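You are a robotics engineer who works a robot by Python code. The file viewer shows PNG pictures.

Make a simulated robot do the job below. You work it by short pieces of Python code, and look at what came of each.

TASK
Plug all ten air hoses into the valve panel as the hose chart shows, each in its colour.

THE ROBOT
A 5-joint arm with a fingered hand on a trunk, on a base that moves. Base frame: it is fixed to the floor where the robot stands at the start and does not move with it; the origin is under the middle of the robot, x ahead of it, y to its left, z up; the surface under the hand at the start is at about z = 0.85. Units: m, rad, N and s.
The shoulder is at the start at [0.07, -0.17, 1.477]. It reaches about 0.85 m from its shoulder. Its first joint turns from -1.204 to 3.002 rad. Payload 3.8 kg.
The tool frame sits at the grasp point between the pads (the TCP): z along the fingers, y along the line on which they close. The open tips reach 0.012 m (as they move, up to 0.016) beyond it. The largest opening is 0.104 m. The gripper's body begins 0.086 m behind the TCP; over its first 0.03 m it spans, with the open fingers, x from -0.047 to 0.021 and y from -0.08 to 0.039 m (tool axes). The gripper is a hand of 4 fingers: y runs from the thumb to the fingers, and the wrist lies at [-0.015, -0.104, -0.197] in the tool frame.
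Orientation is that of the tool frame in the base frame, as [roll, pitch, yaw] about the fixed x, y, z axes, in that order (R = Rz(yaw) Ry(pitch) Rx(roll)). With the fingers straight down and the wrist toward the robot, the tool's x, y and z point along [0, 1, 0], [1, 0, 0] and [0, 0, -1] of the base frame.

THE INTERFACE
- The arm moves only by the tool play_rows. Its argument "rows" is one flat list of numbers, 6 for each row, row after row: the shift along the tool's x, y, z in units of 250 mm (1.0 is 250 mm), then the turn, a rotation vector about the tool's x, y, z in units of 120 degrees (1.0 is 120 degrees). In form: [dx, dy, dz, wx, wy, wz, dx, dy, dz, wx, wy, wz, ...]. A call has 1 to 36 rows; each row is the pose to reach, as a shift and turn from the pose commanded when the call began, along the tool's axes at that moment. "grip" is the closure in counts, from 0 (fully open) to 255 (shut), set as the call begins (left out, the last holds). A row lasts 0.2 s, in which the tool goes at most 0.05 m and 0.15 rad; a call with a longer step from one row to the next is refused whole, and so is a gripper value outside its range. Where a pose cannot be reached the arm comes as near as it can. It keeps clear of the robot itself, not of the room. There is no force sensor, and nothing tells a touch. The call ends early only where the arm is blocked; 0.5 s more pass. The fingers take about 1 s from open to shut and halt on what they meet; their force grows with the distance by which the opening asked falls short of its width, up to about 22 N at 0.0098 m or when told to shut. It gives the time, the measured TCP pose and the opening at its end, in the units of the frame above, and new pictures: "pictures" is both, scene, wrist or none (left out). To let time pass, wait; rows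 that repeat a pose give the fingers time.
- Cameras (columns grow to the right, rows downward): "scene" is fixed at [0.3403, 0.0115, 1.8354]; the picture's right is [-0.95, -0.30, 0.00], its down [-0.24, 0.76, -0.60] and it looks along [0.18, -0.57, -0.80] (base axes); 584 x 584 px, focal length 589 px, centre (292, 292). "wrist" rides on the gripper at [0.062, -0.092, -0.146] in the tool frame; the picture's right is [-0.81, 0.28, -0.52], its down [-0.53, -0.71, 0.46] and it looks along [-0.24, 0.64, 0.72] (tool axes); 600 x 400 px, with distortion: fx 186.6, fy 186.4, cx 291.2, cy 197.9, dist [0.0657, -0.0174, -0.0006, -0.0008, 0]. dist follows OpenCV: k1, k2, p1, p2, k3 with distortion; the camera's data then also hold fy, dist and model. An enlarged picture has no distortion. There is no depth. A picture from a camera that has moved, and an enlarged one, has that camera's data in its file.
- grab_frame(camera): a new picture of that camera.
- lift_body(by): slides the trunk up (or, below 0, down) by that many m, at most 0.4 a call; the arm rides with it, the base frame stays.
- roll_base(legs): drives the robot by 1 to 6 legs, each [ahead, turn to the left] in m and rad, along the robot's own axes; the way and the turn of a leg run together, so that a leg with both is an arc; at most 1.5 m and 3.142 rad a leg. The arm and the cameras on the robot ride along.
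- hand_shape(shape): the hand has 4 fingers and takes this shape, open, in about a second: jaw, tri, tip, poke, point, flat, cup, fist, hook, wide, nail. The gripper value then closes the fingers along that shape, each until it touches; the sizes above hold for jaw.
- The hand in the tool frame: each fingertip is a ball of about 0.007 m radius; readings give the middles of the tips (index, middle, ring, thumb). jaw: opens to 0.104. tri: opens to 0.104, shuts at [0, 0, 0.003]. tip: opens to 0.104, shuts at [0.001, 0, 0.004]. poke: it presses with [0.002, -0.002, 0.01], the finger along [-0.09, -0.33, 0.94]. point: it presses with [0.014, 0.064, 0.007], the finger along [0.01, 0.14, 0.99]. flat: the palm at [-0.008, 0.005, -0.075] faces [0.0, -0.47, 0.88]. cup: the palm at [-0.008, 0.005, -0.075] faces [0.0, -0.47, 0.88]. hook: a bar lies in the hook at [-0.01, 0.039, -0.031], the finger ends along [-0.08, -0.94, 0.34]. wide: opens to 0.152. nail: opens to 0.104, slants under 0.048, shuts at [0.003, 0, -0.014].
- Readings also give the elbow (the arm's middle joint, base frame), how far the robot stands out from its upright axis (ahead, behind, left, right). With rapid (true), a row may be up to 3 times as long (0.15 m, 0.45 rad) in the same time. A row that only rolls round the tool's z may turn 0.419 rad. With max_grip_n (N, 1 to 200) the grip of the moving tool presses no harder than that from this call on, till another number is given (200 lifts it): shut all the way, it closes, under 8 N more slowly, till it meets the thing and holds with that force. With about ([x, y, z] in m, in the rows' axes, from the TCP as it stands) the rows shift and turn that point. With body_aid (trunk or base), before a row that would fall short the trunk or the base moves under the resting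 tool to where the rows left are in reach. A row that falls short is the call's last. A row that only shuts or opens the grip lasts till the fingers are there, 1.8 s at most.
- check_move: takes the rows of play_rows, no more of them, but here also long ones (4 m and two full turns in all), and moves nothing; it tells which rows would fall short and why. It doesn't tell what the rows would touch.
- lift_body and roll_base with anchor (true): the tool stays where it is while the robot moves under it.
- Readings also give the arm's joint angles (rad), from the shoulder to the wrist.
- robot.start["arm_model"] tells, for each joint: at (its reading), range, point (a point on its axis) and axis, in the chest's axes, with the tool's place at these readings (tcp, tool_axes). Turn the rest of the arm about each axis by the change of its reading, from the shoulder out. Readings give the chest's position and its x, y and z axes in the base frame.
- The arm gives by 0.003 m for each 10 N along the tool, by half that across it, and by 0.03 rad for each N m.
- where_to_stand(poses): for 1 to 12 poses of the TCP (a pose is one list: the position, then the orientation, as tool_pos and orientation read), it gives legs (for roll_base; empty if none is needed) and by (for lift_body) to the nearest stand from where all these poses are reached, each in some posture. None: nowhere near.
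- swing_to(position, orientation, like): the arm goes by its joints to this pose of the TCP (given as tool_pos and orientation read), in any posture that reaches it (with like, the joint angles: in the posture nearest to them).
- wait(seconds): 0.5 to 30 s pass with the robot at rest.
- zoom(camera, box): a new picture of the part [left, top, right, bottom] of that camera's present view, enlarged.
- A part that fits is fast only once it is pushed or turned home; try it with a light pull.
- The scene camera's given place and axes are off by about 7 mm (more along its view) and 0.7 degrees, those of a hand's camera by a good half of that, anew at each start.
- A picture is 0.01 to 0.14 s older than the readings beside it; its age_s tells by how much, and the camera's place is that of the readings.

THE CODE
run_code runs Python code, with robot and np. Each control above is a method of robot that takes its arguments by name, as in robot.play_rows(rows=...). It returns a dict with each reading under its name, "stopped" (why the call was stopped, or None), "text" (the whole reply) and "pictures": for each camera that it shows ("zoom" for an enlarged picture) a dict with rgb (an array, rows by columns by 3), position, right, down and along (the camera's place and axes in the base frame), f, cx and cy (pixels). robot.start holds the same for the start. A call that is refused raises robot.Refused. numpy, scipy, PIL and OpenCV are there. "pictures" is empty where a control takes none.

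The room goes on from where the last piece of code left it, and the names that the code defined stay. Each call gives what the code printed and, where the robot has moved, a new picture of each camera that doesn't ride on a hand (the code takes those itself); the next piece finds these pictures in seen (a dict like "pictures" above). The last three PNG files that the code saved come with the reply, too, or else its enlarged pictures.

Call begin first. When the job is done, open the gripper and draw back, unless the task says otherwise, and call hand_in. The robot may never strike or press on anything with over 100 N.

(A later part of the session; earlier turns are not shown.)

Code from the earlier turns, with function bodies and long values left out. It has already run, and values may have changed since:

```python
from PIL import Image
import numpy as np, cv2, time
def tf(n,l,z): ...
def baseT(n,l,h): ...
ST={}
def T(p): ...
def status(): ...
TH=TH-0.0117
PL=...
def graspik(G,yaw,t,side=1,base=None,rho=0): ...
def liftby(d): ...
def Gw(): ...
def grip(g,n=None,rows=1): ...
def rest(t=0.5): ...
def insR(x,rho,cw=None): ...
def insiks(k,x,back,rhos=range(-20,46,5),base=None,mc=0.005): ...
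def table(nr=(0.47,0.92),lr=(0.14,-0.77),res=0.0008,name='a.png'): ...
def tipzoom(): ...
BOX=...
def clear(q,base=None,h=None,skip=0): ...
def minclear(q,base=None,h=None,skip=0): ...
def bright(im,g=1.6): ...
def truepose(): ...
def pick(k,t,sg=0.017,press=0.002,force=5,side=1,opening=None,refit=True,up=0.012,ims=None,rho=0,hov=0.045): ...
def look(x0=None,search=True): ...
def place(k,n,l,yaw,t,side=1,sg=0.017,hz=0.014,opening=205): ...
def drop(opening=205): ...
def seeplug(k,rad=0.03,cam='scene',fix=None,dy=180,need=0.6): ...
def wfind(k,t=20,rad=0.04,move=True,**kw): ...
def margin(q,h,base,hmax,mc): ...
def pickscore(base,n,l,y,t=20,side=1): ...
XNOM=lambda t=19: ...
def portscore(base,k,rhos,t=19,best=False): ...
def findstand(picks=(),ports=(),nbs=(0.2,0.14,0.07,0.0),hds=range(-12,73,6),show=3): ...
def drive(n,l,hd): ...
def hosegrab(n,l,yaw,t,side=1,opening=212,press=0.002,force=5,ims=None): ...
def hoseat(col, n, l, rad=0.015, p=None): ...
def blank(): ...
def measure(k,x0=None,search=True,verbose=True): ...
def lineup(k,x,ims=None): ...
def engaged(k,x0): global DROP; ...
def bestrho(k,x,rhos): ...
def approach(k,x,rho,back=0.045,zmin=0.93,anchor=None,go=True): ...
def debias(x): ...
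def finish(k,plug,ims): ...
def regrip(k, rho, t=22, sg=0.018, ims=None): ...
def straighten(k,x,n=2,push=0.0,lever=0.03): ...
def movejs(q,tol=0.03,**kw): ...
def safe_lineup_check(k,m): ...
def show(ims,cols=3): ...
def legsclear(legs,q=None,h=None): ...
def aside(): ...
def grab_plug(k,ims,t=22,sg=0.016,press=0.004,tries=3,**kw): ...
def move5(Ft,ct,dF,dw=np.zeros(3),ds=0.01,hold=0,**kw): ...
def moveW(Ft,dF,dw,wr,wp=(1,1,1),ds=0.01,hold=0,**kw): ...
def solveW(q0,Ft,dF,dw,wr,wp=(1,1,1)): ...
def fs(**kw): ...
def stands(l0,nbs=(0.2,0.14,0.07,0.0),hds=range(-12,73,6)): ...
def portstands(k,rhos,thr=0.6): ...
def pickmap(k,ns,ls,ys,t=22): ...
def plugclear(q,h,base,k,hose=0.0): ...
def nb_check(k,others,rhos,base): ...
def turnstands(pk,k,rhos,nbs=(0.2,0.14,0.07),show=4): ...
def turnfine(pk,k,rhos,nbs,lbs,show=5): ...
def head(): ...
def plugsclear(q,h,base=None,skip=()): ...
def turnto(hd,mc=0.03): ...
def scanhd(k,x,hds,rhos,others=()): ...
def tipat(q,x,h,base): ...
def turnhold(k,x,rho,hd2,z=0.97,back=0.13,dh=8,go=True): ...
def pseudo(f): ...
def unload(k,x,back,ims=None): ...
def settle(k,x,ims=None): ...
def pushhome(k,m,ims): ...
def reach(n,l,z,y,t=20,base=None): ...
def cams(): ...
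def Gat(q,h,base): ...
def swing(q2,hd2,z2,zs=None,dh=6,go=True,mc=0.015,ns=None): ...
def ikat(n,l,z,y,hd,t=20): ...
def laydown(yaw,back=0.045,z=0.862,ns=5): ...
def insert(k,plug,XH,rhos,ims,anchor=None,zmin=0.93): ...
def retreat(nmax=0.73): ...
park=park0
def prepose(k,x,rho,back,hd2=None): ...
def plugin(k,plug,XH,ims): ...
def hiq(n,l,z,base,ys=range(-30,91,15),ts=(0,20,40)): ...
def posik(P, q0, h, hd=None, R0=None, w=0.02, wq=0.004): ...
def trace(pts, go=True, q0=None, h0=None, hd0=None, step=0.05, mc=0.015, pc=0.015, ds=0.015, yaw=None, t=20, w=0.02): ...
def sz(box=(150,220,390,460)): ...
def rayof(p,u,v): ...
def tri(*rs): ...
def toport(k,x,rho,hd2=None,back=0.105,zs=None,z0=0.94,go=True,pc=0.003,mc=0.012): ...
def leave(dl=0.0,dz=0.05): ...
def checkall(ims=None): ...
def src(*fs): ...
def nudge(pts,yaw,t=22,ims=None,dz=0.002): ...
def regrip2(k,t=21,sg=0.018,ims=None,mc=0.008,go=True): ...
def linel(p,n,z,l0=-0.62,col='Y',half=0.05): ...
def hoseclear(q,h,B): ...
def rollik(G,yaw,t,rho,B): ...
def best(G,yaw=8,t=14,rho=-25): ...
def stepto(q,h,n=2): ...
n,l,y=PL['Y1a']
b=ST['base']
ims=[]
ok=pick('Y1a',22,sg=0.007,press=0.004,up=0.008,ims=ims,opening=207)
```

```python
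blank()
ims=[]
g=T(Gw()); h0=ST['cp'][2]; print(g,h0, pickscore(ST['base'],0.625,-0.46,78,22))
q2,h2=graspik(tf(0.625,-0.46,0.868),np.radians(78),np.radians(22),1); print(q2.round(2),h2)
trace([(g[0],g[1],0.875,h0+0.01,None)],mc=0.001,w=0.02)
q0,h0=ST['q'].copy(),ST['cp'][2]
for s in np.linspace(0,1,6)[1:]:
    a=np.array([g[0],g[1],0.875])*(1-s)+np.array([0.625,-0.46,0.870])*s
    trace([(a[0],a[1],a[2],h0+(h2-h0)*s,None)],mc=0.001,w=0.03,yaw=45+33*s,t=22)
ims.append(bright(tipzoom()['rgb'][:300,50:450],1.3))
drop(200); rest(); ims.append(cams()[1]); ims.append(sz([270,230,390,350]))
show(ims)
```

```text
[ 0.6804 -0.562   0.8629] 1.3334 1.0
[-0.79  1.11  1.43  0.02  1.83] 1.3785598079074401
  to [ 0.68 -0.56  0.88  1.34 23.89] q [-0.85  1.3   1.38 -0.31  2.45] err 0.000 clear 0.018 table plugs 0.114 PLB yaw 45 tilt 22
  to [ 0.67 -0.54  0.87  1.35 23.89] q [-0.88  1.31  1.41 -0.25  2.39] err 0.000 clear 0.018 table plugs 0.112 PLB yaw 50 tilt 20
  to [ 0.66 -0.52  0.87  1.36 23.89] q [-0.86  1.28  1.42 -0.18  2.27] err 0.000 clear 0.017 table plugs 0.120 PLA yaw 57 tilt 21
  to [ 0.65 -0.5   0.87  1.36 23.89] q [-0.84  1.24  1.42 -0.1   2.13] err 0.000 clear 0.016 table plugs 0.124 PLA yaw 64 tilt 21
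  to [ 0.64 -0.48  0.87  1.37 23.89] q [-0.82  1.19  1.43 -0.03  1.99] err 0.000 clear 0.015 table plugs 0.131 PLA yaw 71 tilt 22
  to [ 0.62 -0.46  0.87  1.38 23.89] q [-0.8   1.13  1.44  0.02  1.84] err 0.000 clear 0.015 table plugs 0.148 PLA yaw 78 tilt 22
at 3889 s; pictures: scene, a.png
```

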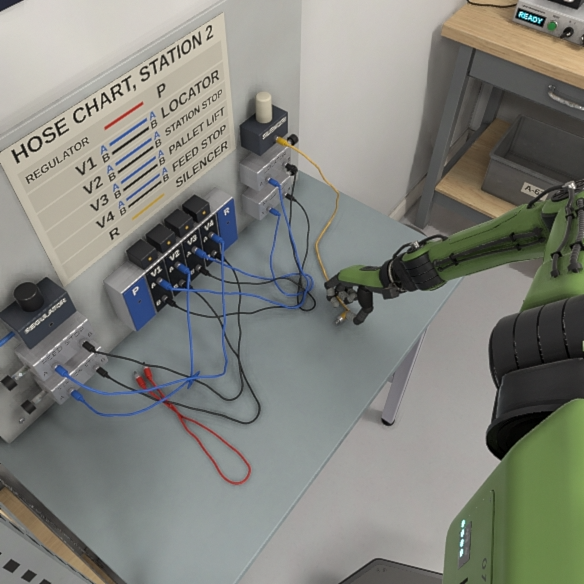

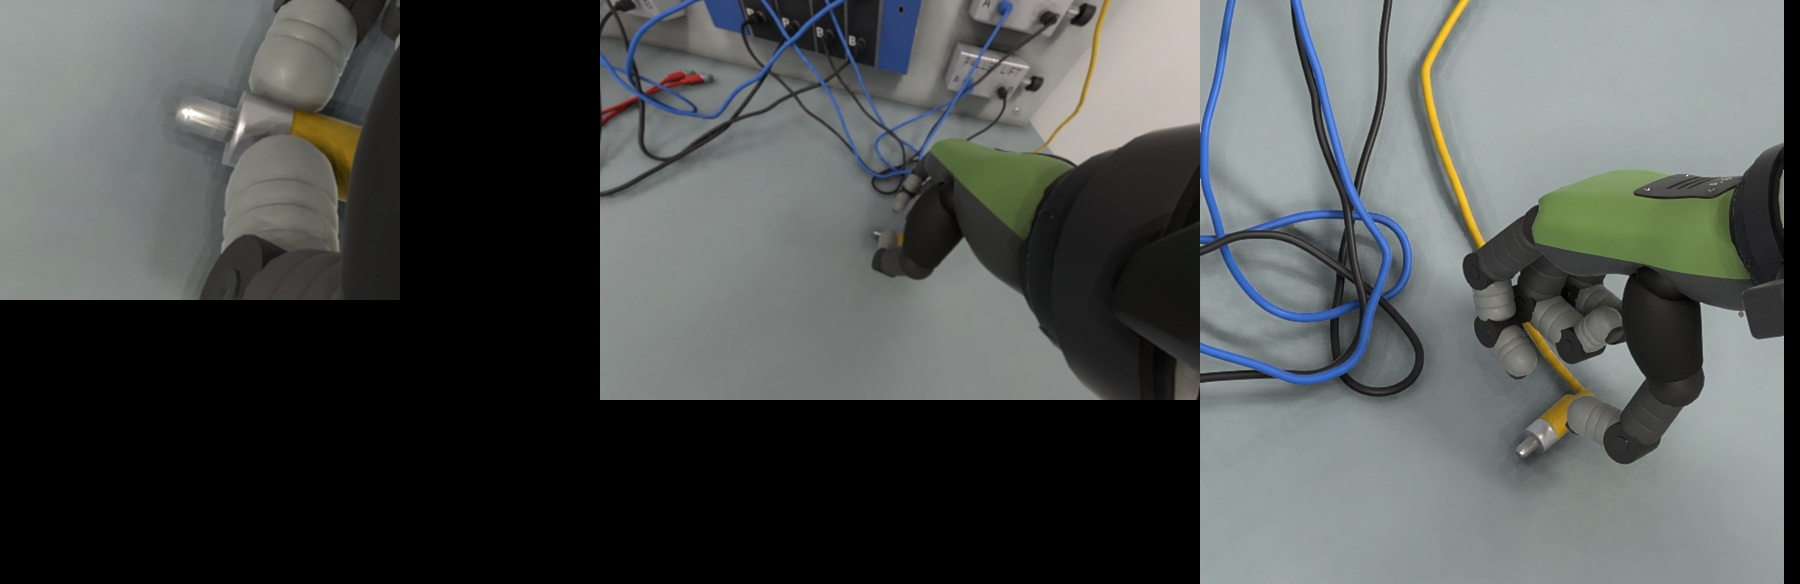

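```python
blank()
ims=[]
try:
    PL['Y1a']=(0.617,-0.468,85); wfind('Y1a',22,0.03); print(PL['Y1a'], pickscore(ST['base'],*PL['Y1a'],22))
    XH=grab_plug('Y1a',ims,opening=204)
    print(XH); status()
    xm=(XH+XNOM(19))/2
    scanhd('R',xm,range(12,28,2),[10,13,16],others=['V4A','V4B'])
finally: show(ims[-6:])
```

```text
Y1a wrist (0.6227,-0.4715,81.5) det 2.06 rms 0.09 used 0.87
(np.float64(0.6227151008378633), np.float64(-0.4714831722218833), np.float64(81.5091266848432)) 1.0
pick Y1a [-0.8   1.14  1.38  0.12  1.81] 1.362 ('table', 0.007) ('table', 0.052)
  refit [-0.1 -0.2] 0.4 rms 0.10 used 0.87
  err [ -0.3   0.6 -20.8] [ 0.2 -0.1  0.3] loc 5
  down [-0.6 -0.1 -2.9] [[0.0027, 0.0165, -0.0137], [0.0035, -0.0183, -0.0169]]
  width 0.0093 0.0063
  F [18.4 -2.5 -4.2] pitch 24.5 side -2.3 grip at -16.9 off y 0.2 out -0.2 rms 0.09 used 0.77 sd [0.2 0.4 0.7 1.1 0.7]
  F [18.3 -2.2 -4.3] pitch 23.9 side -0.6 grip at -16.7 off y 0.0 out -0.1 rms 0.10 used 0.77 sd [0.2 0.4 0.6 1.  0.7]
[ 0.0183 -0.0022 -0.0043  0.4164 -0.0113]
tcp(T) [ 0.6242 -0.4701  0.8529] q [-0.805  1.143  1.379  0.113  1.808] h 1.369 base(T) [ 0.142  -0.0965] hd 23.9 w 0.0052
14 16 [ 0.72  0.5   0.86 -1.32  1.71] 1.386 m 1.00 ('isl', 0.03) [('V4A', 0.0017), ('V4B', 0.0473)]
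16 13 [ 0.89  0.63  1.22 -1.82  1.58] 1.19 m 0.28 ('isl', 0.03) [('V4A', -0.0001), ('V4B', 0.0466)]
16 13 [ 0.68  0.56  1.02 -1.45  1.71] 1.348 m 1.00 ('isl', 0.03) [('V4A', -0.0001), ('V4B', 0.0465)]
16 16 [ 0.71  0.51  0.69 -1.15  1.74] 1.435 m 0.76 ('isl', 0.03) [('V4A', 0.0017), ('V4B', 0.0473)]
18 10 [ 0.8   0.66  1.24 -1.78  1.62] 1.215 m 0.41 ('isl', 0.03) [('V4A', -0.0017), ('V4B', 0.0446)]
18 10 [ 0.67  0.63  1.15 -1.58  1.71] 1.304 m 1.00 ('isl', 0.03) [('V4A', -0.0016), ('V4B', 0.0445)]
18 13 [ 0.64  0.56  0.86 -1.27  1.76] 1.41 m 1.00 ('isl', 0.03) [('V4A', -0.0), ('V4B', 0.0465)]
18 16 [ 0.72  0.53  0.54 -1.02  1.76] 1.465 m 0.25 ('isl', 0.03) [('V4A', 0.0017), ('V4B', 0.0473)]
20 10 [ 0.59  0.62  0.98 -1.36  1.78] 1.385 m 1.00 ('isl', 0.03) [('V4A', -0.0016), ('V4B', 0.0445)]
20 13 [ 0.63  0.57  0.71 -1.13  1.79] 1.448 m 0.53 ('isl', 0.03) [('V4A', -0.0), ('V4B', 0.0466)]
22 10 [ 0.56  0.62  0.85 -1.22  1.83] 1.429 m 0.85 ('isl', 0.03) [('V4A', -0.0016), ('V4B', 0.0446)]
24 10 [ 0.56  0.63  0.72 -1.11  1.86] 1.461 m 0.32 ('isl', 0.03) [('V4A', -0.0016), ('V4B', 0.0446)]
at 3901 s; pictures: scene, a.png
```

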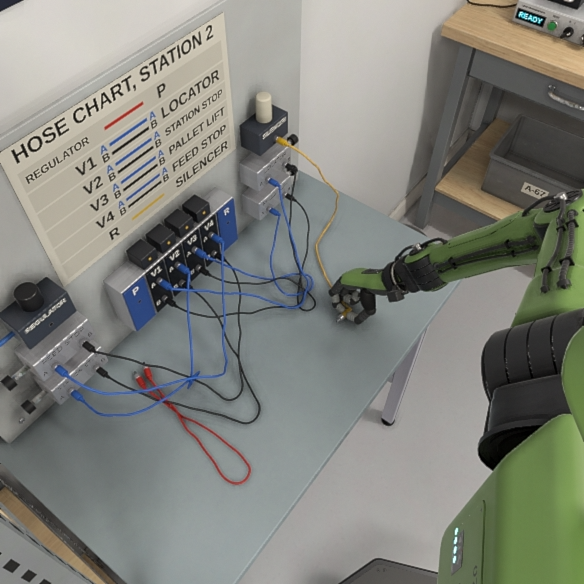

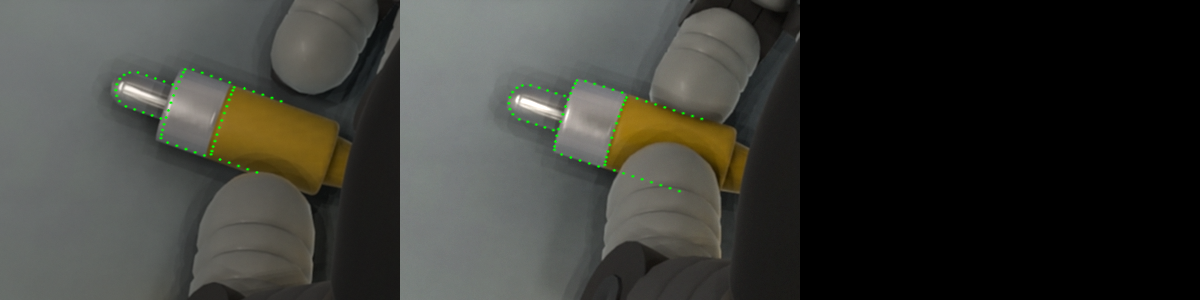

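```python
blank()
scanhd('R',xm,range(4,16,2),[19,22,25],others=['V4A','V4B','PLA','LOA'])
```

```text
4 25 [ 1.11  0.37  0.95 -1.74  1.53] 1.182 m 0.53 ('isl', 0.029) [('V4A', 0.0073), ('V4B', 0.0493), ('PLA', 0.0733), ('LOA', 0.0468)]
4 25 [ 0.96  0.32  0.52 -1.17  1.6 ] 1.388 m 0.42 ('isl', 0.029) [('V4A', 0.0074), ('V4B', 0.0493), ('PLA', 0.0733), ('LOA', 0.0468)]
6 25 [ 1.19  0.42  0.97 -1.84  1.51] 1.133 m 0.21 ('isl', 0.029) [('V4A', 0.0073), ('V4B', 0.0493), ('PLA', 0.0733), ('LOA', 0.0468)]
8 22 [ 1.08  0.45  1.04 -1.8   1.53] 1.168 m 0.32 ('isl', 0.029) [('V4A', 0.0054), ('V4B', 0.0486), ('PLA', 0.0754), ('LOA', 0.0485)]
8 22 [ 0.87  0.39  0.61 -1.18  1.64] 1.404 m 0.65 ('isl', 0.029) [('V4A', 0.0054), ('V4B', 0.0486), ('PLA', 0.0754), ('LOA', 0.0484)]
10 19 [ 0.96  0.49  1.09 -1.74  1.57] 1.21 m 0.52 ('isl', 0.03) [('V4A', 0.0035), ('V4B', 0.0479), ('PLA', 0.0776), ('LOA', 0.0502)]
10 19 [ 0.81  0.44  0.87 -1.39  1.65] 1.355 m 1.00 ('isl', 0.03) [('V4A', 0.0035), ('V4B', 0.0479), ('PLA', 0.0776), ('LOA', 0.0502)]
12 19 [ 0.79  0.45  0.66 -1.17  1.69] 1.42 m 0.78 ('isl', 0.03) [('V4A', 0.0035), ('V4B', 0.048), ('PLA', 0.0776), ('LOA', 0.0502)]
14 19 [ 0.81  0.47  0.48 -1.02  1.7 ] 1.453 m 0.33 ('isl', 0.03) [('V4A', 0.0035), ('V4B', 0.048), ('PLA', 0.0776), ('LOA', 0.0502)]
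at 3901 s; pictures: a.png
```

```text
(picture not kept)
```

```python
blank()
liftby(0.11)
toport('R',xm,19,hd2=10,zs=1.03,pc=-0.004)
ims=cams(); XH2,im=look(XH); ims.append(im); show(ims)
```

```text
toport R h 1.362 back 0.105 [ 0.59  0.47  1.21 -1.52  1.71]
  hd 22 h 1.483 clear 0.122 plugs 0.126 LOA G [ 0.61 -0.49  0.98] .. [ 0.66 -0.49  0.98]
  hd 20 h 1.483 clear 0.123 plugs 0.103 LOA G [ 0.65 -0.5   0.98] .. [ 0.69 -0.5   0.98]
  hd 19 h 1.483 clear 0.128 plugs 0.088 LOA G [ 0.67 -0.51  0.98] .. [ 0.71 -0.5   0.99]
  hd 17 h 1.483 clear 0.133 plugs 0.078 LOA G [ 0.7  -0.52  0.99] .. [ 0.73 -0.51  1.01]
  hd 15 h 1.483 clear 0.125 plugs 0.073 LOA G [ 0.71 -0.52  1.01] .. [ 0.74 -0.5   1.02]
  hd 13 h 1.471 clear 0.120 plugs 0.073 LOA G [ 0.73 -0.52  1.02] .. [ 0.75 -0.48  1.03]
  hd 12 h 1.443 clear 0.118 plugs 0.074 LOA G [ 0.74 -0.5   1.03] .. [ 0.76 -0.46  1.03]
  hd 10 h 1.362 clear 0.112 plugs 0.058 V4A G [ 0.75 -0.48  1.03] .. [ 0.77 -0.44  0.99]
tcp(T) [ 0.7646 -0.4327  0.9744] q [ 0.379  0.517  1.527 -1.649  1.77 ] h 1.363 base(T) [ 0.1435 -0.0961] hd 10.1 w 0.0047
  F [18.  -1.8 -3.4] pitch 22.2 side -1.7 grip at -16.7 off y 0.6 out 1.4 rms 0.09 used 0.89 sd [0.2 0.4 0.6 0.7 0.5]
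at 3928 s; pictures: scene, a.png
```

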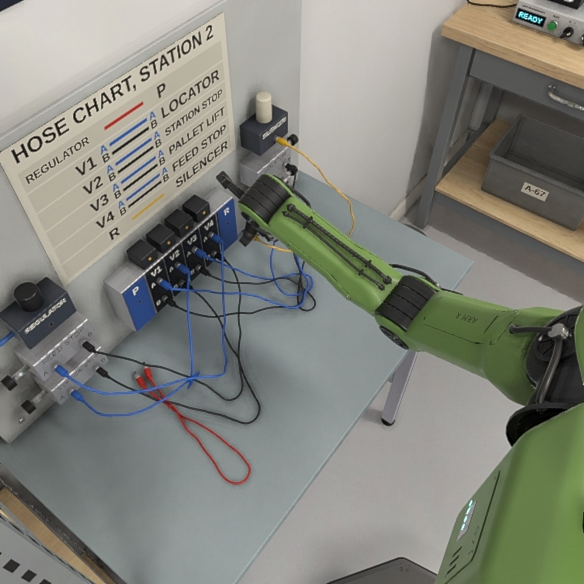

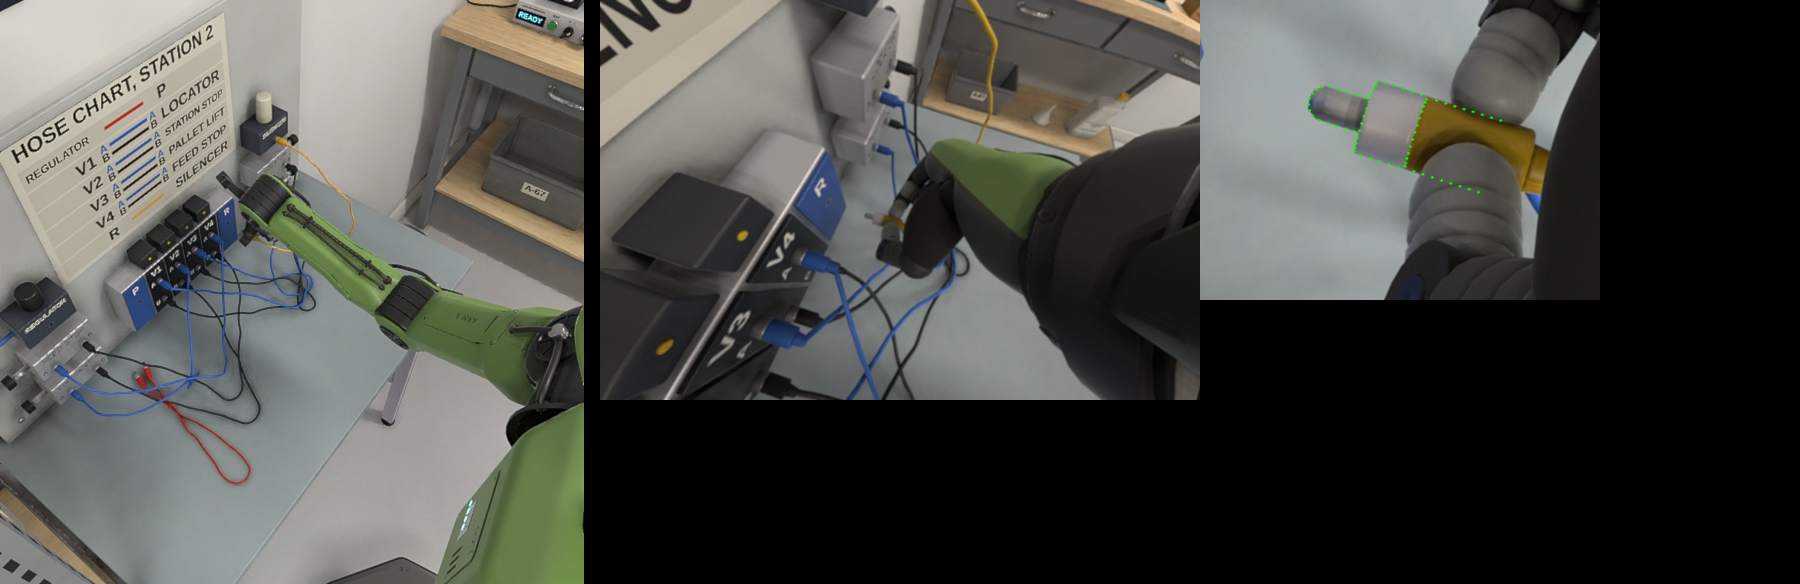

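```python
blank()
ims=[]
try:
    plugin('R','Y1a',XH2,ims)
finally:
    show(ims[-6:])
print(minclear(ST['q'],None,None,9)); status()
```

```text
tip [-35.8  -0.2  -0.1] yaw 1.3 pit -0.4 | t 22.2 s -1.6 at -16.8 y 1.1 out 2.2 rms 0.09 u 0.89 w 4.7 | loc 11
 tip [-17.4  -1.5  -1.7] yaw -2.6 pit 0.3 | t 21.4 s 0.7 at -17.3 y 1.1 out 2.2 rms 0.09 u 0.88 w 4.7 | loc 11
 tip [-8.7  0.1 -1.1] yaw -0.5 pit -0.0 | t 21.3 s 0.6 at -17.3 y 1.2 out 2.2 rms 0.09 u 0.88 w 4.7 | loc 10
 tip [-4.2 -0.4 -0.3] yaw -0.4 pit -0.2 | t 21.4 s 0.7 at -17.3 y 1.2 out 2.2 rms 0.10 u 0.88 w 4.7 | loc 10
 clearance when home ('isl', 0.027)
 F [-6.  -0.3 -0.2] yaw 0.4 pit -4.8 G [-21.8   0.1   3. ] | t 25.9 at -16.0 out 1.6 rms 0.08 u 0.84 w 4.6 | loc 7
 F [-3.7 -0.5 -0.4] yaw 2.3 pit -1.9 G [-17.8  -0.5   1.8] | t 23.9 at -14.2 out 1.4 rms 0.09 u 0.75 w 4.3 | loc 6
 F [ 0.3 -0.1 -0.3] yaw -0.2 pit 0.4 G [-13.6   0.6   1.2] | t 20.7 at -13.8 out 1.2 rms 0.08 u 0.77 w 4.4 | loc 4
   (np.float64(-0.2), 21.0, array([-0. ,  0.4]))
 cmd 18.0 slip 1.5
   unload (np.float64(-0.2), 20.9, array([-0. ,  0.4]))
   unload (np.float64(-0.31), 21.0, array([-0.2, -0. ]))
   unloaded (np.float64(-0.21), 21.5, array([-0.3,  0. ]))
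R seated: gap -0.18 off [0. 0.] ang [-0.4 -0.8] rms 0.06 used 0.92 loc 10
('isl', 0.078)
tcp(T) [ 0.8262 -0.4396  0.9954] q [ 0.607  0.487  1.241 -1.559  1.684] h 1.362 base(T) [ 0.143  -0.0969] hd 10.1 w 0.0198
at 3946 s; pictures: scene, a.png
```

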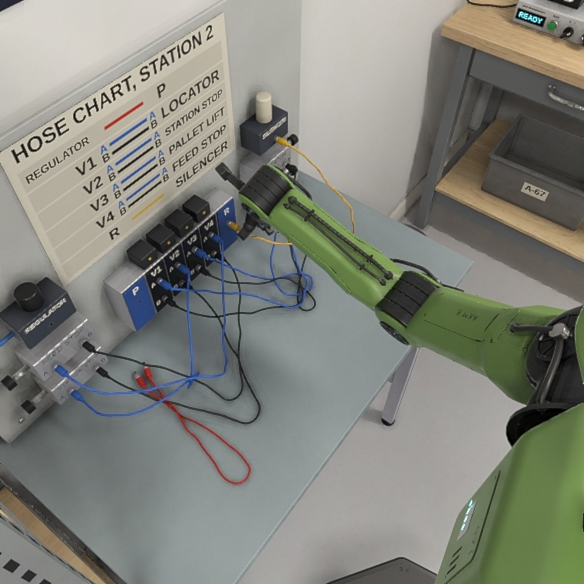

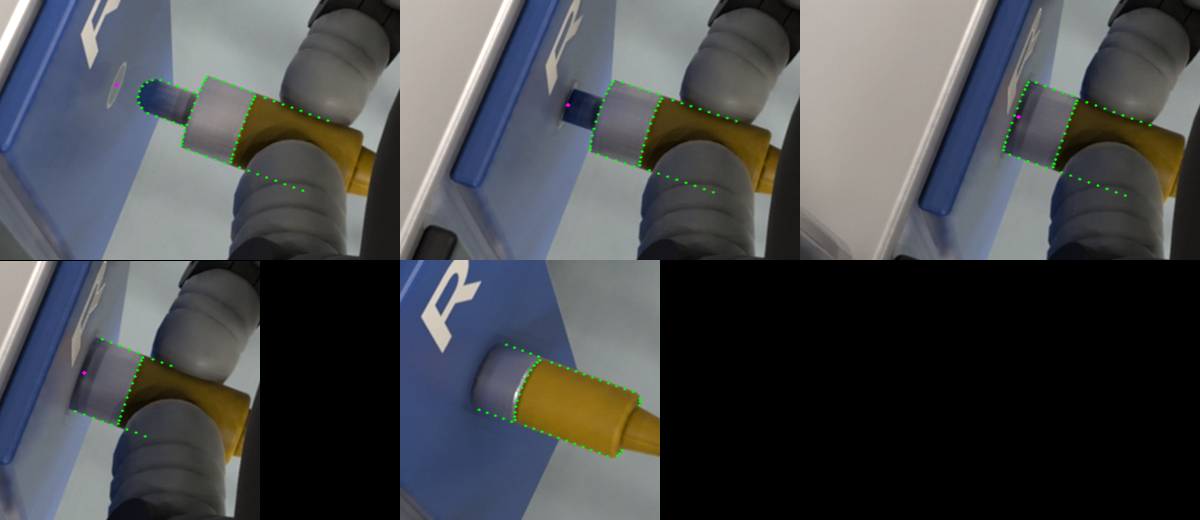

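```python
blank()
g=T(Gw()); trace([(0.76,g[1],g[2]+0.06,ST['cp'][2]+0.06,None),(0.60,-0.43,1.08,1.47,None)],mc=0.008,pc=-0.005,ds=0.02,w=0.01)
park()
im=table((0.47,0.92),(0.14,-0.45),0.0005,'a.png')
Image.fromarray(sz([110,340,270,500])).save('b.png')
```

```text
to [ 0.76 -0.44  1.07  1.42 10.06] q [ 0.42  0.53  1.54 -1.76  1.74] err 0.000 clear 0.051 isl plugs 0.029 R yaw -5 tilt 21
  to [ 0.6  -0.43  1.08  1.47 10.06] q [-0.11  0.64  2.09 -1.89  1.98] err 0.000 clear 0.124 sol plugs 0.105 R yaw -2 tilt 17
at 3965 s; pictures: scene, a.png, b.png
```

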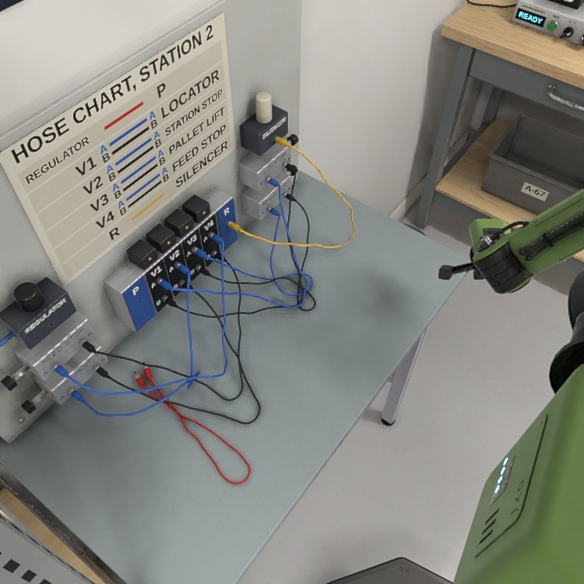

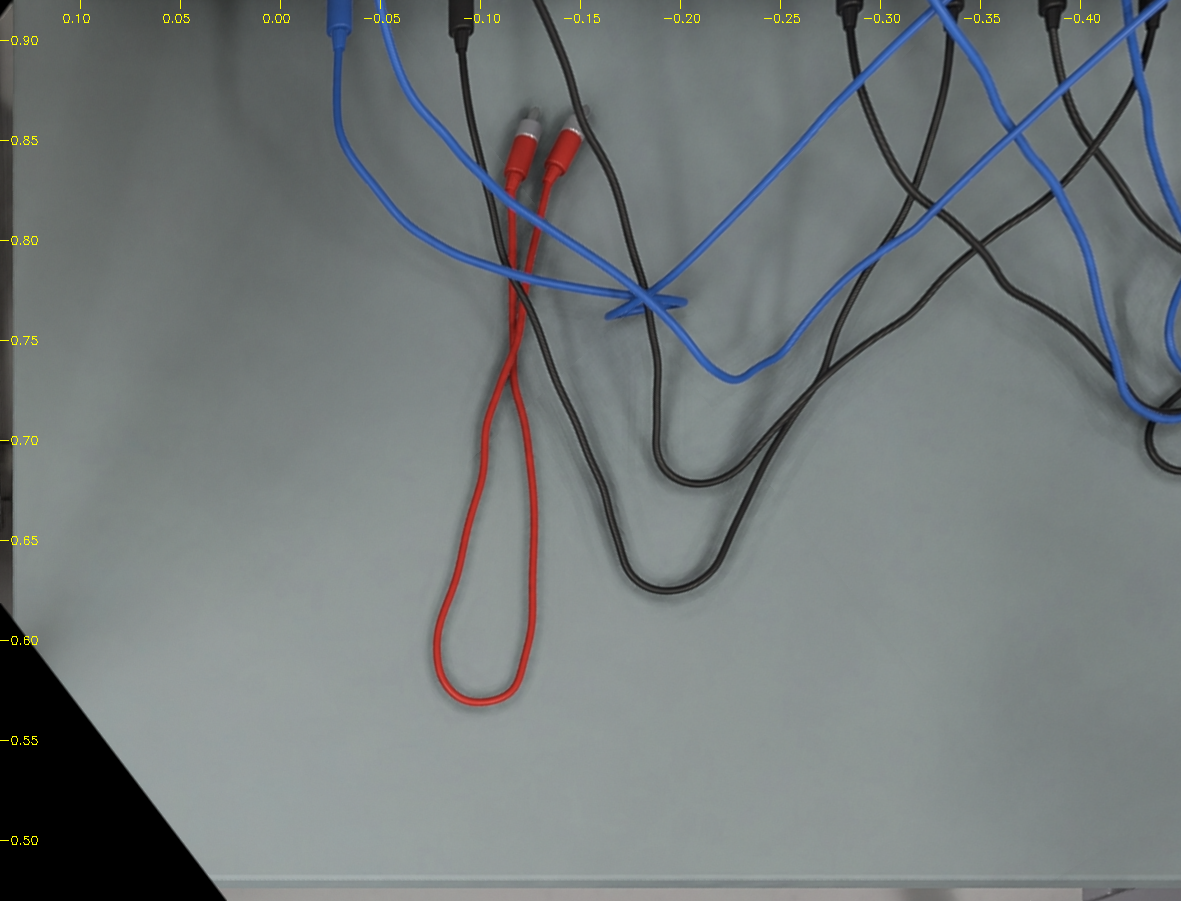

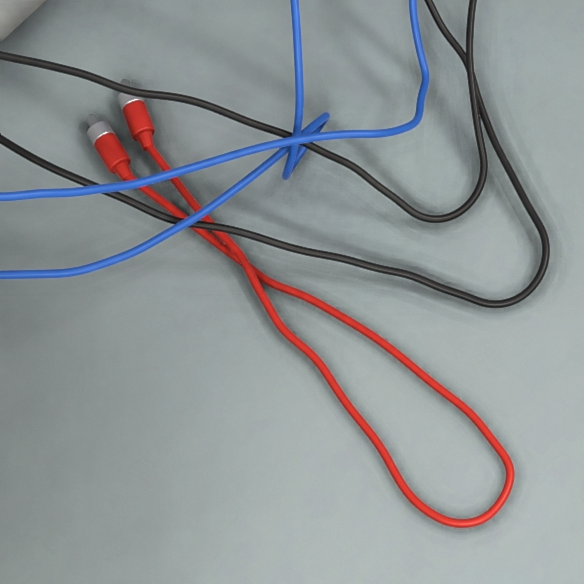

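```python
blank()
x=XNOM(20)
for nb,lb in ((0.14,0.22),(0.14,0.1),(0.2,0.2),(0.07,0.1)):
    print(nb,lb)
    for hd in range(12,50,4):
        B=baseT(nb,lb,np.radians(hd))
        for rho,q,h in insiks('P',x,0.0,rhos=[-12,-7,-2,4],base=B,mc=0.001):
            m=margin(q,h,B,1.48,0.003)
            if m>0.7: print('  ',hd,rho,q.round(2),round(h,3),'m %.2f'%m,minclear(q,B,h,9),[(o,plugclear(q,h,B,o)[0].item()) for o in ('V1A','FDB','REG')])
```

```text
0.14 0.22
   20 4 [ 0.66  0.74  0.92 -1.36  1.65] 1.331 m 0.89 ('reg', 0.007) [('V1A', -0.0079), ('FDB', 0.0622), ('REG', 0.0483)]
   24 4 [ 0.6   0.74  0.66 -1.1   1.73] 1.413 m 0.77 ('reg', 0.007) [('V1A', -0.0079), ('FDB', 0.0622), ('REG', 0.0483)]
0.14 0.1
   28 4 [ 0.45  0.72  1.14 -1.51  1.89] 1.372 m 0.89 ('reg', 0.007) [('V1A', -0.0079), ('FDB', 0.0622), ('REG', 0.0483)]
0.2 0.2
   16 4 [ 0.44  0.67  1.22 -1.45  1.75] 1.374 m 0.89 ('reg', 0.007) [('V1A', -0.0079), ('FDB', 0.0622), ('REG', 0.0482)]
0.07 0.1
   36 4 [ 0.67  0.82  0.71 -1.31  1.82] 1.352 m 0.89 ('reg', 0.007) [('V1A', -0.0078), ('FDB', 0.0622), ('REG', 0.0483)]
at 3965 s; pictures: a.png
```

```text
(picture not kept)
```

```python
blank()
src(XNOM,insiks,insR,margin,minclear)
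def anyik(k,x,rho):
    for nb,lb,hd in ((0.14,0.1,28),(0.14,0.1,34),(0.14,0.1,40),(0.14,0.22,24),(0.14,0.22,30),(0.07,0.1,40),(0.2,0.2,22),(0.14,0.1,22)):
        B=baseT(nb,lb,np.radians(hd)); s=insiks(k,x,0.0,rhos=[rho],base=B,mc=-1)
        if s: return s[0][1],s[0][2],B
for t in (20,24,28,32,36,40):
    row=[]
    for rho in (-25,-20,-15,-10,-5,0,5):
        r=anyik('P',XNOM(t),rho)
        if r is None: row.append('   --   '); continue
        q,h,B=r; c=clear(q,B,h,9); row.append('%d:%s%d/%d/%d'%(rho,min(c,key=c.get)[:3],1000*min(c.values()),1000*plugclear(q,h,B,'V1A')[0],1000*min(plugclear(q,h,B,o)[0] for o in ('FDB','V1B'))))
    print(t,' '.join(row))
print(BOX)
```

```text
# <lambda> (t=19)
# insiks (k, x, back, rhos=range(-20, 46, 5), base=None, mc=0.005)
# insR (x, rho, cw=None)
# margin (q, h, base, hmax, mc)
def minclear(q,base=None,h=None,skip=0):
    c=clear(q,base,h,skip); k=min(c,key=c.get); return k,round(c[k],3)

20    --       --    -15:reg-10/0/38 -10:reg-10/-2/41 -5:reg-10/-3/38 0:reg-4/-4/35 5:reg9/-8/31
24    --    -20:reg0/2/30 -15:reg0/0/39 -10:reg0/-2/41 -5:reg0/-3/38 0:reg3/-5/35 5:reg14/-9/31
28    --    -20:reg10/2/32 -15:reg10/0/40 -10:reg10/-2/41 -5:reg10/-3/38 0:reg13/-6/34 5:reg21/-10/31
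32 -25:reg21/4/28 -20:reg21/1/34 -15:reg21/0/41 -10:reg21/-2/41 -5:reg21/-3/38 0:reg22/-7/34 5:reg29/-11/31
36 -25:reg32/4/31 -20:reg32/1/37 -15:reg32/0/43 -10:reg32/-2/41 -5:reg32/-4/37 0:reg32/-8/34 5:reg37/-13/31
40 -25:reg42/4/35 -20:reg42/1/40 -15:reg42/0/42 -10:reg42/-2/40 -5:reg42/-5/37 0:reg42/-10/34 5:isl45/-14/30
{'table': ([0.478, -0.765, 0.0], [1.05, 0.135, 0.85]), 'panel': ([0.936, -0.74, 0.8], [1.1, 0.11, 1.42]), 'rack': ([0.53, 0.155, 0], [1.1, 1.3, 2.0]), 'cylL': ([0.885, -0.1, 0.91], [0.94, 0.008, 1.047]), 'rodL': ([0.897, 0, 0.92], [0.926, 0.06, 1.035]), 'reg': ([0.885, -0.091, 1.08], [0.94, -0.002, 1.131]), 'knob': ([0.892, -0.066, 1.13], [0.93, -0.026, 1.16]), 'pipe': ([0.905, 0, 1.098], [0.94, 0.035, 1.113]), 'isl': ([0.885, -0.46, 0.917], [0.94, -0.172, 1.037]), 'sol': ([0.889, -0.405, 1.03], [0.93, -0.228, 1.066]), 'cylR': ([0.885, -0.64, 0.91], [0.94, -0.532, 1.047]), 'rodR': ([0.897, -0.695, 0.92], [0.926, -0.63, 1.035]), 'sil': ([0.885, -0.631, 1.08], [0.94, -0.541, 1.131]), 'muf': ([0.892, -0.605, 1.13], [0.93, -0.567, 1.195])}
at 3965 s; pictures: a.png
```

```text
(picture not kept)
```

```python
blank()
x=XNOM(32); res=[]
for nb in (0.07,0.14,0.2):
    for lb in np.arange(-0.15,0.36,0.05):
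        a=[]
        for hd in range(9,70,3):
            B=baseT(nb,lb,np.radians(hd))
            for rho,q,h in insiks('P',x,0.0,rhos=[-20],base=B,mc=0.001):
                a.append((round(float(margin(q,h,B,1.48,0.003)),2),hd,round(float(h),2),round(float(q[2]),2)))
        if not a or max(a)[0]<0.5: continue
        p_=[max((round(float(pickscore(baseT(nb,lb,np.radians(hd)),n_,l_,y_,35)),2),hd) for hd in range(0,75,4)) for n_,l_,y_ in ((0.62,-0.33,72),(0.6,-0.28,85),(0.62,-0.33,30))]
        print(nb,round(lb,2),sorted(a)[::-1][:2],p_)
```

```text
0.07 -0.15 [(0.68, 69, 1.34, 1.04), (0.26, 66, 1.29, 1.19)] [(1.0, 32), (1.0, 36), (0.92, 32)]
0.07 -0.1 [(1.0, 69, 1.39, 0.88), (0.97, 66, 1.36, 1.02)] [(1.0, 28), (1.0, 36), (1.0, 28)]
0.07 -0.05 [(1.0, 66, 1.4, 0.86), (1.0, 63, 1.37, 1.0)] [(1.0, 28), (1.0, 32), (1.0, 24)]
0.07 0.0 [(1.0, 63, 1.4, 0.84), (1.0, 60, 1.37, 0.97)] [(1.0, 28), (1.0, 32), (1.0, 20)]
0.07 0.05 [(1.0, 60, 1.4, 0.8), (1.0, 57, 1.37, 0.93)] [(1.0, 32), (1.0, 32), (1.0, 16)]
0.07 0.1 [(1.0, 57, 1.39, 0.75), (1.0, 54, 1.37, 0.88)] [(1.0, 32), (1.0, 36), (0.83, 16)]
0.07 0.15 [(1.0, 51, 1.36, 0.81), (1.0, 48, 1.33, 0.93)] [(1.0, 28), (1.0, 32), (1.0, 20)]
0.07 0.2 [(1.0, 45, 1.31, 0.86), (1.0, 42, 1.28, 0.97)] [(1.0, 20), (1.0, 24), (1.0, 24)]
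0.07 0.25 [(1.0, 42, 1.29, 0.78), (1.0, 39, 1.24, 0.9)] [(0.17, 24), (0.7, 20), (1.0, 24)]
0.07 0.3 [(0.96, 36, 1.18, 0.83), (0.85, 39, 1.24, 0.69)] [(-1.0, 72), (-1.0, 72), (0.99, 24)]
0.14 -0.1 [(0.68, 66, 1.42, 1.21), (0.5, 69, 1.45, 1.09)] [(1.0, 24), (1.0, 28), (0.27, 16)]
0.14 -0.05 [(0.88, 63, 1.43, 1.2), (0.67, 60, 1.4, 1.31)] [(1.0, 20), (1.0, 28), (0.9, 4)]
0.14 0.0 [(0.99, 57, 1.4, 1.28), (0.8, 60, 1.43, 1.17)] [(1.0, 20), (1.0, 24), (1.0, 8)]
0.14 0.05 [(1.0, 54, 1.41, 1.23), (1.0, 51, 1.38, 1.33)] [(1.0, 20), (1.0, 24), (1.0, 8)]
0.14 0.1 [(1.0, 51, 1.41, 1.18), (1.0, 48, 1.38, 1.28)] [(1.0, 24), (1.0, 28), (1.0, 8)]
0.14 0.15 [(1.0, 48, 1.4, 1.12), (1.0, 45, 1.38, 1.21)] [(1.0, 24), (1.0, 28), (1.0, 8)]
0.14 0.2 [(1.0, 48, 1.42, 0.94), (1.0, 45, 1.4, 1.04)] [(1.0, 20), (1.0, 24), (1.0, 12)]
0.14 0.25 [(1.0, 45, 1.4, 0.85), (1.0, 42, 1.38, 0.95)] [(1.0, 12), (1.0, 16), (1.0, 16)]
0.14 0.3 [(1.0, 39, 1.37, 0.84), (1.0, 36, 1.34, 0.94)] [(-1.0, 72), (0.52, 16), (1.0, 16)]
0.14 0.35 [(1.0, 33, 1.32, 0.81), (1.0, 30, 1.29, 0.91)] [(-1.0, 72), (-1.0, 72), (1.0, 16)]
0.2 -0.05 [(0.52, 63, 1.45, 1.39), (0.35, 60, 1.42, 1.49)] [(1.0, 16), (1.0, 20), (0.27, 0)]
0.2 0.0 [(0.68, 57, 1.43, 1.46), (0.43, 60, 1.45, 1.36)] [(1.0, 16), (1.0, 20), (0.98, 0)]
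0.2 0.05 [(0.8, 51, 1.41, 1.5), (0.78, 54, 1.43, 1.41)] [(1.0, 16), (1.0, 20), (1.0, 0)]
0.2 0.1 [(1.0, 48, 1.41, 1.44), (0.96, 45, 1.38, 1.53)] [(1.0, 16), (1.0, 20), (1.0, 0)]
0.2 0.15 [(1.0, 45, 1.41, 1.38), (1.0, 42, 1.39, 1.45)] [(1.0, 20), (1.0, 24), (1.0, 0)]
0.2 0.2 [(1.0, 42, 1.41, 1.3), (1.0, 39, 1.39, 1.37)] [(1.0, 20), (1.0, 24), (1.0, 4)]
0.2 0.25 [(1.0, 39, 1.4, 1.21), (1.0, 36, 1.38, 1.28)] [(1.0, 12), (1.0, 16), (1.0, 8)]
0.2 0.3 [(1.0, 39, 1.41, 1.03), (1.0, 36, 1.39, 1.1)] [(0.55, 8), (1.0, 8), (1.0, 12)]
0.2 0.35 [(1.0, 39, 1.41, 0.81), (1.0, 36, 1.39, 0.9)] [(-1.0, 72), (-1.0, 72), (1.0, 12)]
at 3965 s; pictures: a.png
```

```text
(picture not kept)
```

```python
blank()
nr,lr_,yr=hoseat('R',0.607,-0.079); print(nr,lr_,yr)
for nb,lb in ((-0.07,-0.06),(-0.07,-0.02),(-0.03,-0.02)):
    print(nb,lb,[(hd,round(float(pickscore(baseT(nb,lb,np.radians(hd)),nr,lr_,3,22)),2)) for hd in range(46,68,3)])
drive(-0.07,-0.04,42)
```

```text
0.6067992742155675 -0.07988865858369365 -12.728094266493168
-0.07 -0.06 [(46, -1.0), (49, -1.0), (52, -0.26), (55, 0.37), (58, 0.88), (61, 0.67), (64, 0.1), (67, -0.37)]
-0.07 -0.02 [(46, -1.0), (49, 0.04), (52, 0.59), (55, 1.0), (58, 0.6), (61, 0.06), (64, -0.39), (67, -0.73)]
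-0.03 -0.02 [(46, -1.0), (49, -0.13), (52, 0.38), (55, 0.83), (58, 0.53), (61, -0.02), (64, -0.51), (67, -1.0)]
legs [[0.0, -0.176], [-0.282, 0.0], [0.0, 0.698], [0.09, 0.0], [0.0, 0.035]] 0.15525430340339325
tcp(T) [ 0.4637 -0.3397  1.0047] q [-1.014  1.314  1.902 -1.241  2.222] h 1.471 base(T) [-0.0762 -0.0422] hd 41.1 w 0.0198
at 3971 s; pictures: scene, a.png
```

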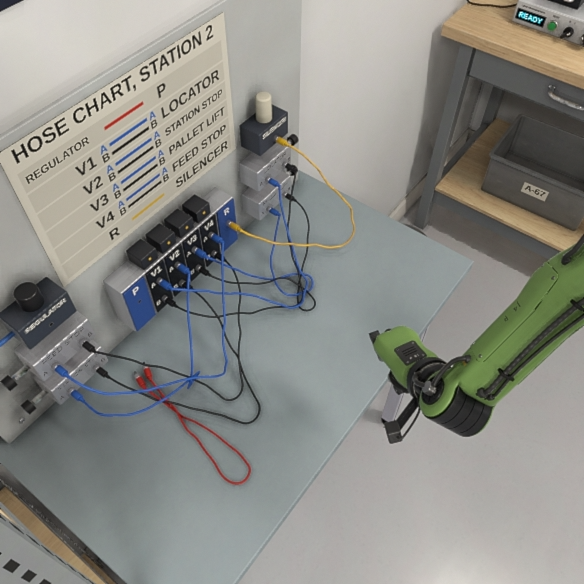

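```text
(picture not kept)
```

```python
blank()
turnto(57); print(pickscore(ST['base'],nr,lr_,0,22))
ims=[]
hosegrab(0.603,-0.079,0,22,opening=212,ims=ims)
grip(255,12); rest()
h0=ST['cp'][2]
trace([(0.51,-0.085,0.88,h0+0.02,56),(0.44,-0.12,0.98,min(1.48,h0+0.11),53)],mc=0.002,w=0.005,step=0.03)
ims+=[cams()[1],sz([100,320,360,580])]
show(ims,2)
```

```text
tcp(T) [ 0.5254 -0.1867  1.0036] q [-1.014  1.312  1.901 -1.239  2.22 ] h 1.470 base(T) [-0.0732 -0.0402] hd 56.4 w 0.0198
0.8593190870413163
hose width 0.0
  to [ 0.51 -0.08  0.88  1.38 56.  ] q [-0.12  0.63  1.57 -1.89  2.59] err 0.000 clear 0.009 table plugs 0.208 FDA yaw 0 tilt 18
  to [ 0.44 -0.12  0.98  1.47 53.  ] q [-0.38  0.63  1.9  -1.89  2.68] err 0.000 clear 0.042 table plugs 0.289 FDA yaw 3 tilt 19
at 4007 s; pictures: scene, a.png
```

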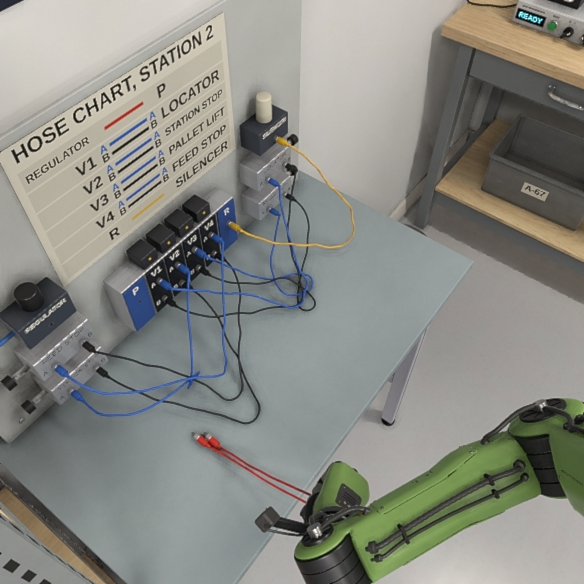

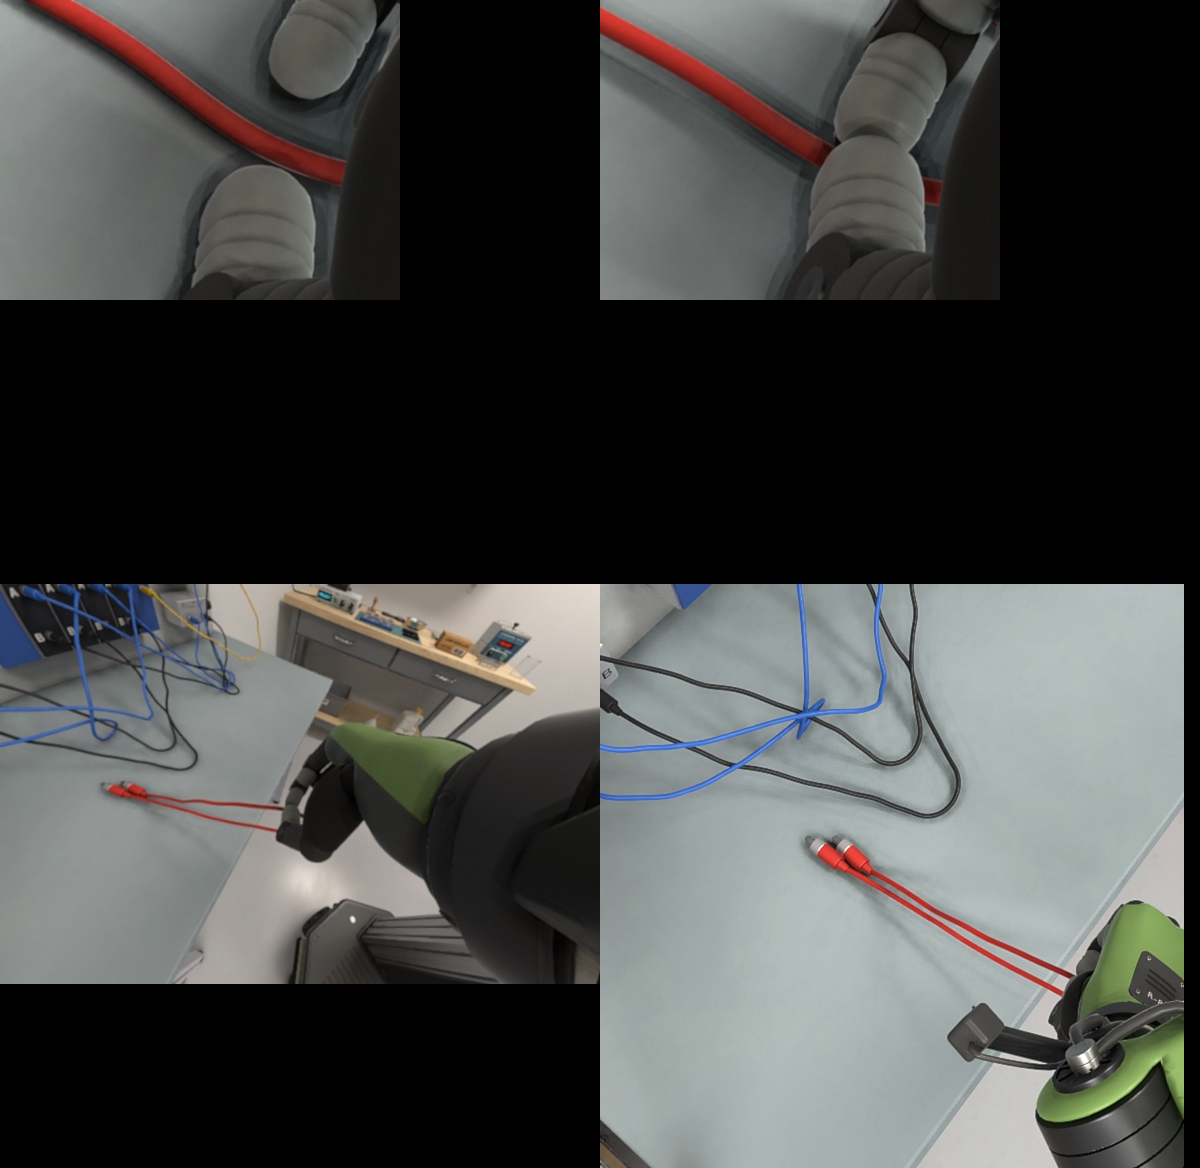

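```python
blank()
ims=[]
trace([(0.45,-0.15,1.08,1.48,50),(0.50,-0.23,1.16,1.48,45)],mc=0.002,w=0.005,step=0.03)
ims+=[sz([160,280,420,540])]
trace([(0.60,-0.32,1.19,1.48,40),(0.635,-0.31,1.22,1.48,40)],mc=0.002,w=0.005,step=0.03,yaw=55)
robot.wait(seconds=1.5)
ims+=[sz([180,220,440,480]),cams()[1]]
show(ims,3)
```

```text
to [ 0.45 -0.15  1.08  1.48 50.  ] q [-0.59  0.9   2.22 -1.89  2.83] err 0.000 clear 0.132 table plugs 0.379 V1A yaw 14 tilt 31
  to [ 0.5  -0.23  1.16  1.48 45.  ] q [-0.87  1.4   2.24 -1.89  2.88] err 0.000 clear 0.223 rack plugs 0.357 V1A yaw 40 tilt 38
  to [ 0.6  -0.32  1.19  1.48 40.  ] q [-0.8   1.54  1.88 -1.64  2.67] err 0.000 clear 0.252 rack plugs 0.290 V2A yaw 45 tilt 44
  to [ 0.64 -0.31  1.22  1.48 40.  ] q [-0.66  1.53  1.83 -1.59  2.54] err 0.000 clear 0.283 panel plugs 0.284 V2A yaw 46 tilt 45
at 4049 s; pictures: scene, a.png
```

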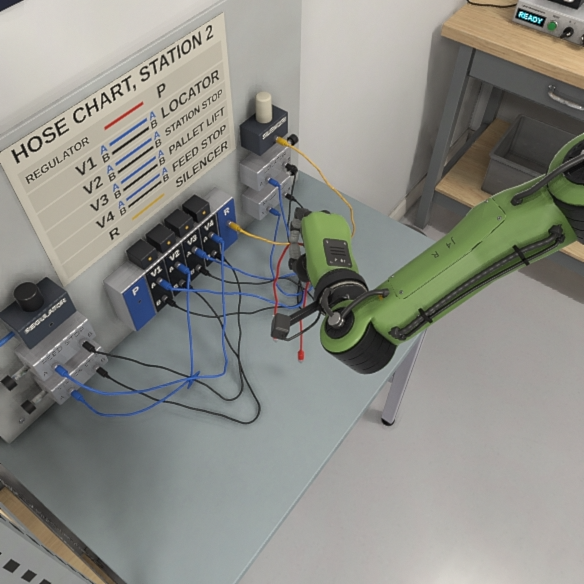

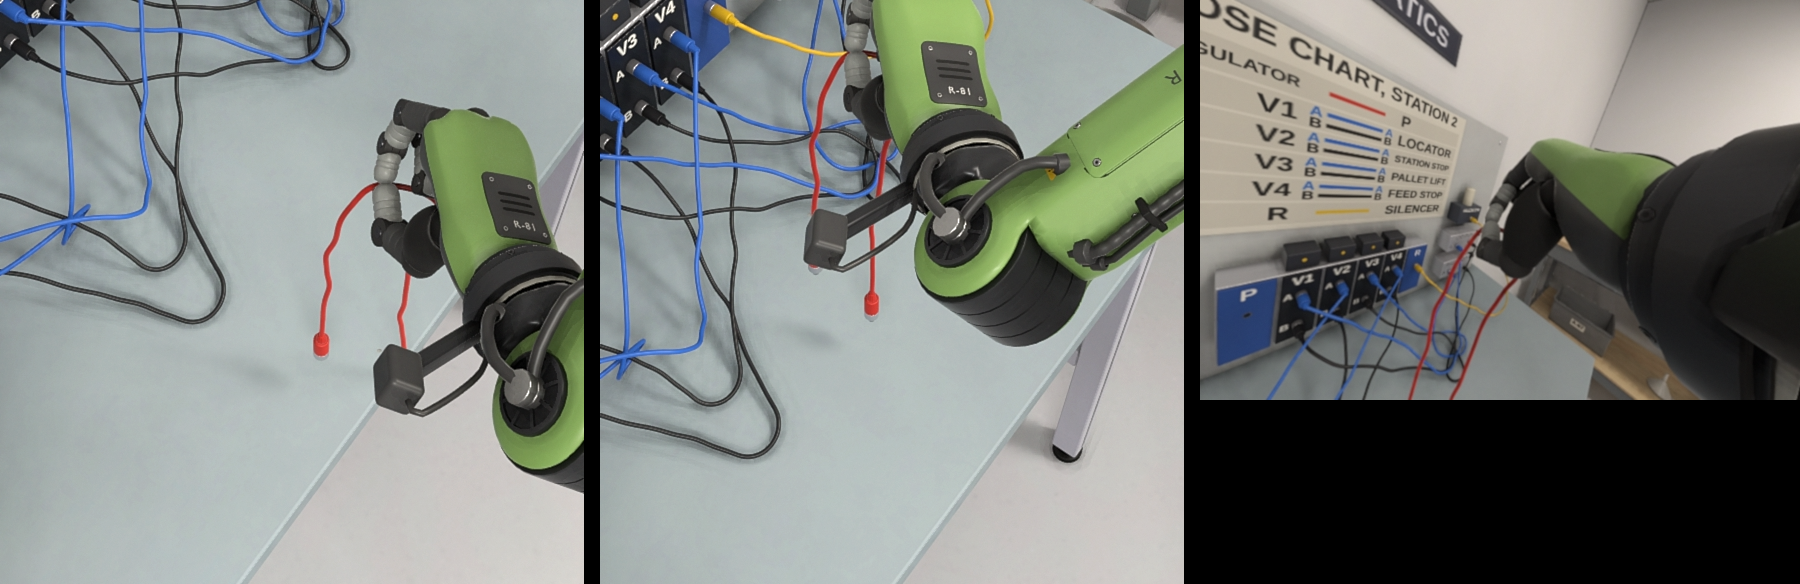

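```python
blank()
ims=[]
trace([(0.63,-0.305,1.18,1.48,40),(0.60,-0.43,1.04,1.38,34)],mc=0.002,w=0.01,step=0.025,yaw=70)
ims+=[sz([200,220,460,480])]
trace([(0.58,-0.53,0.935,1.31,30),(0.565,-0.625,0.868,1.25,27)],mc=0.001,w=0.01,step=0.02,yaw=70)
ims+=[sz([240,200,480,440])]
grip(205,200); rest(); liftby(0.06); rest()
park()
show(ims,3)
im=table((0.47,0.90),(-0.10,-0.77),0.0006,'b.png')
```

```text
to [ 0.63 -0.3   1.18  1.48 40.  ] q [-0.69  1.51  1.8  -1.42  2.35] err 0.000 clear 0.270 sol plugs 0.262 V2A yaw 53 tilt 37
  to [ 0.6  -0.43  1.04  1.38 34.  ] q [-0.87  1.56  1.63 -1.19  2.45] err 0.000 clear 0.167 table plugs 0.213 R yaw 49 tilt 34
short by [ 0.024 -0.02  -0.002 -0.003 -0.031] []
  to [ 0.58 -0.53  0.94  1.31 30.  ] q [-0.97  1.57  1.34 -0.71  2.49] err 0.001 clear 0.069 table plugs 0.212 R yaw 51 tilt 24
  to [ 0.56 -0.62  0.87  1.25 27.  ] q [-0.42  1.23  0.7   0.19  1.9 ] err 0.001 clear 0.004 table plugs 0.214 PLB yaw 64 tilt 26
short by [-0.03   0.023  0.003 -0.003  0.039] []
short by [ 0.053 -0.038 -0.004  0.003 -0.068] []
short by [-0.048  0.037 -0.002 -0.003  0.059] []
short by [ 0.03  -0.025  0.    -0.    -0.034] []
short by [ 0.063 -0.045 -0.004  0.005 -0.082] []
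short by [ 0.042 -0.031 -0.     0.    -0.058] []
short by [-0.031  0.021  0.001 -0.004  0.042] []
at 4132 s; pictures: scene, a.png, b.png
```

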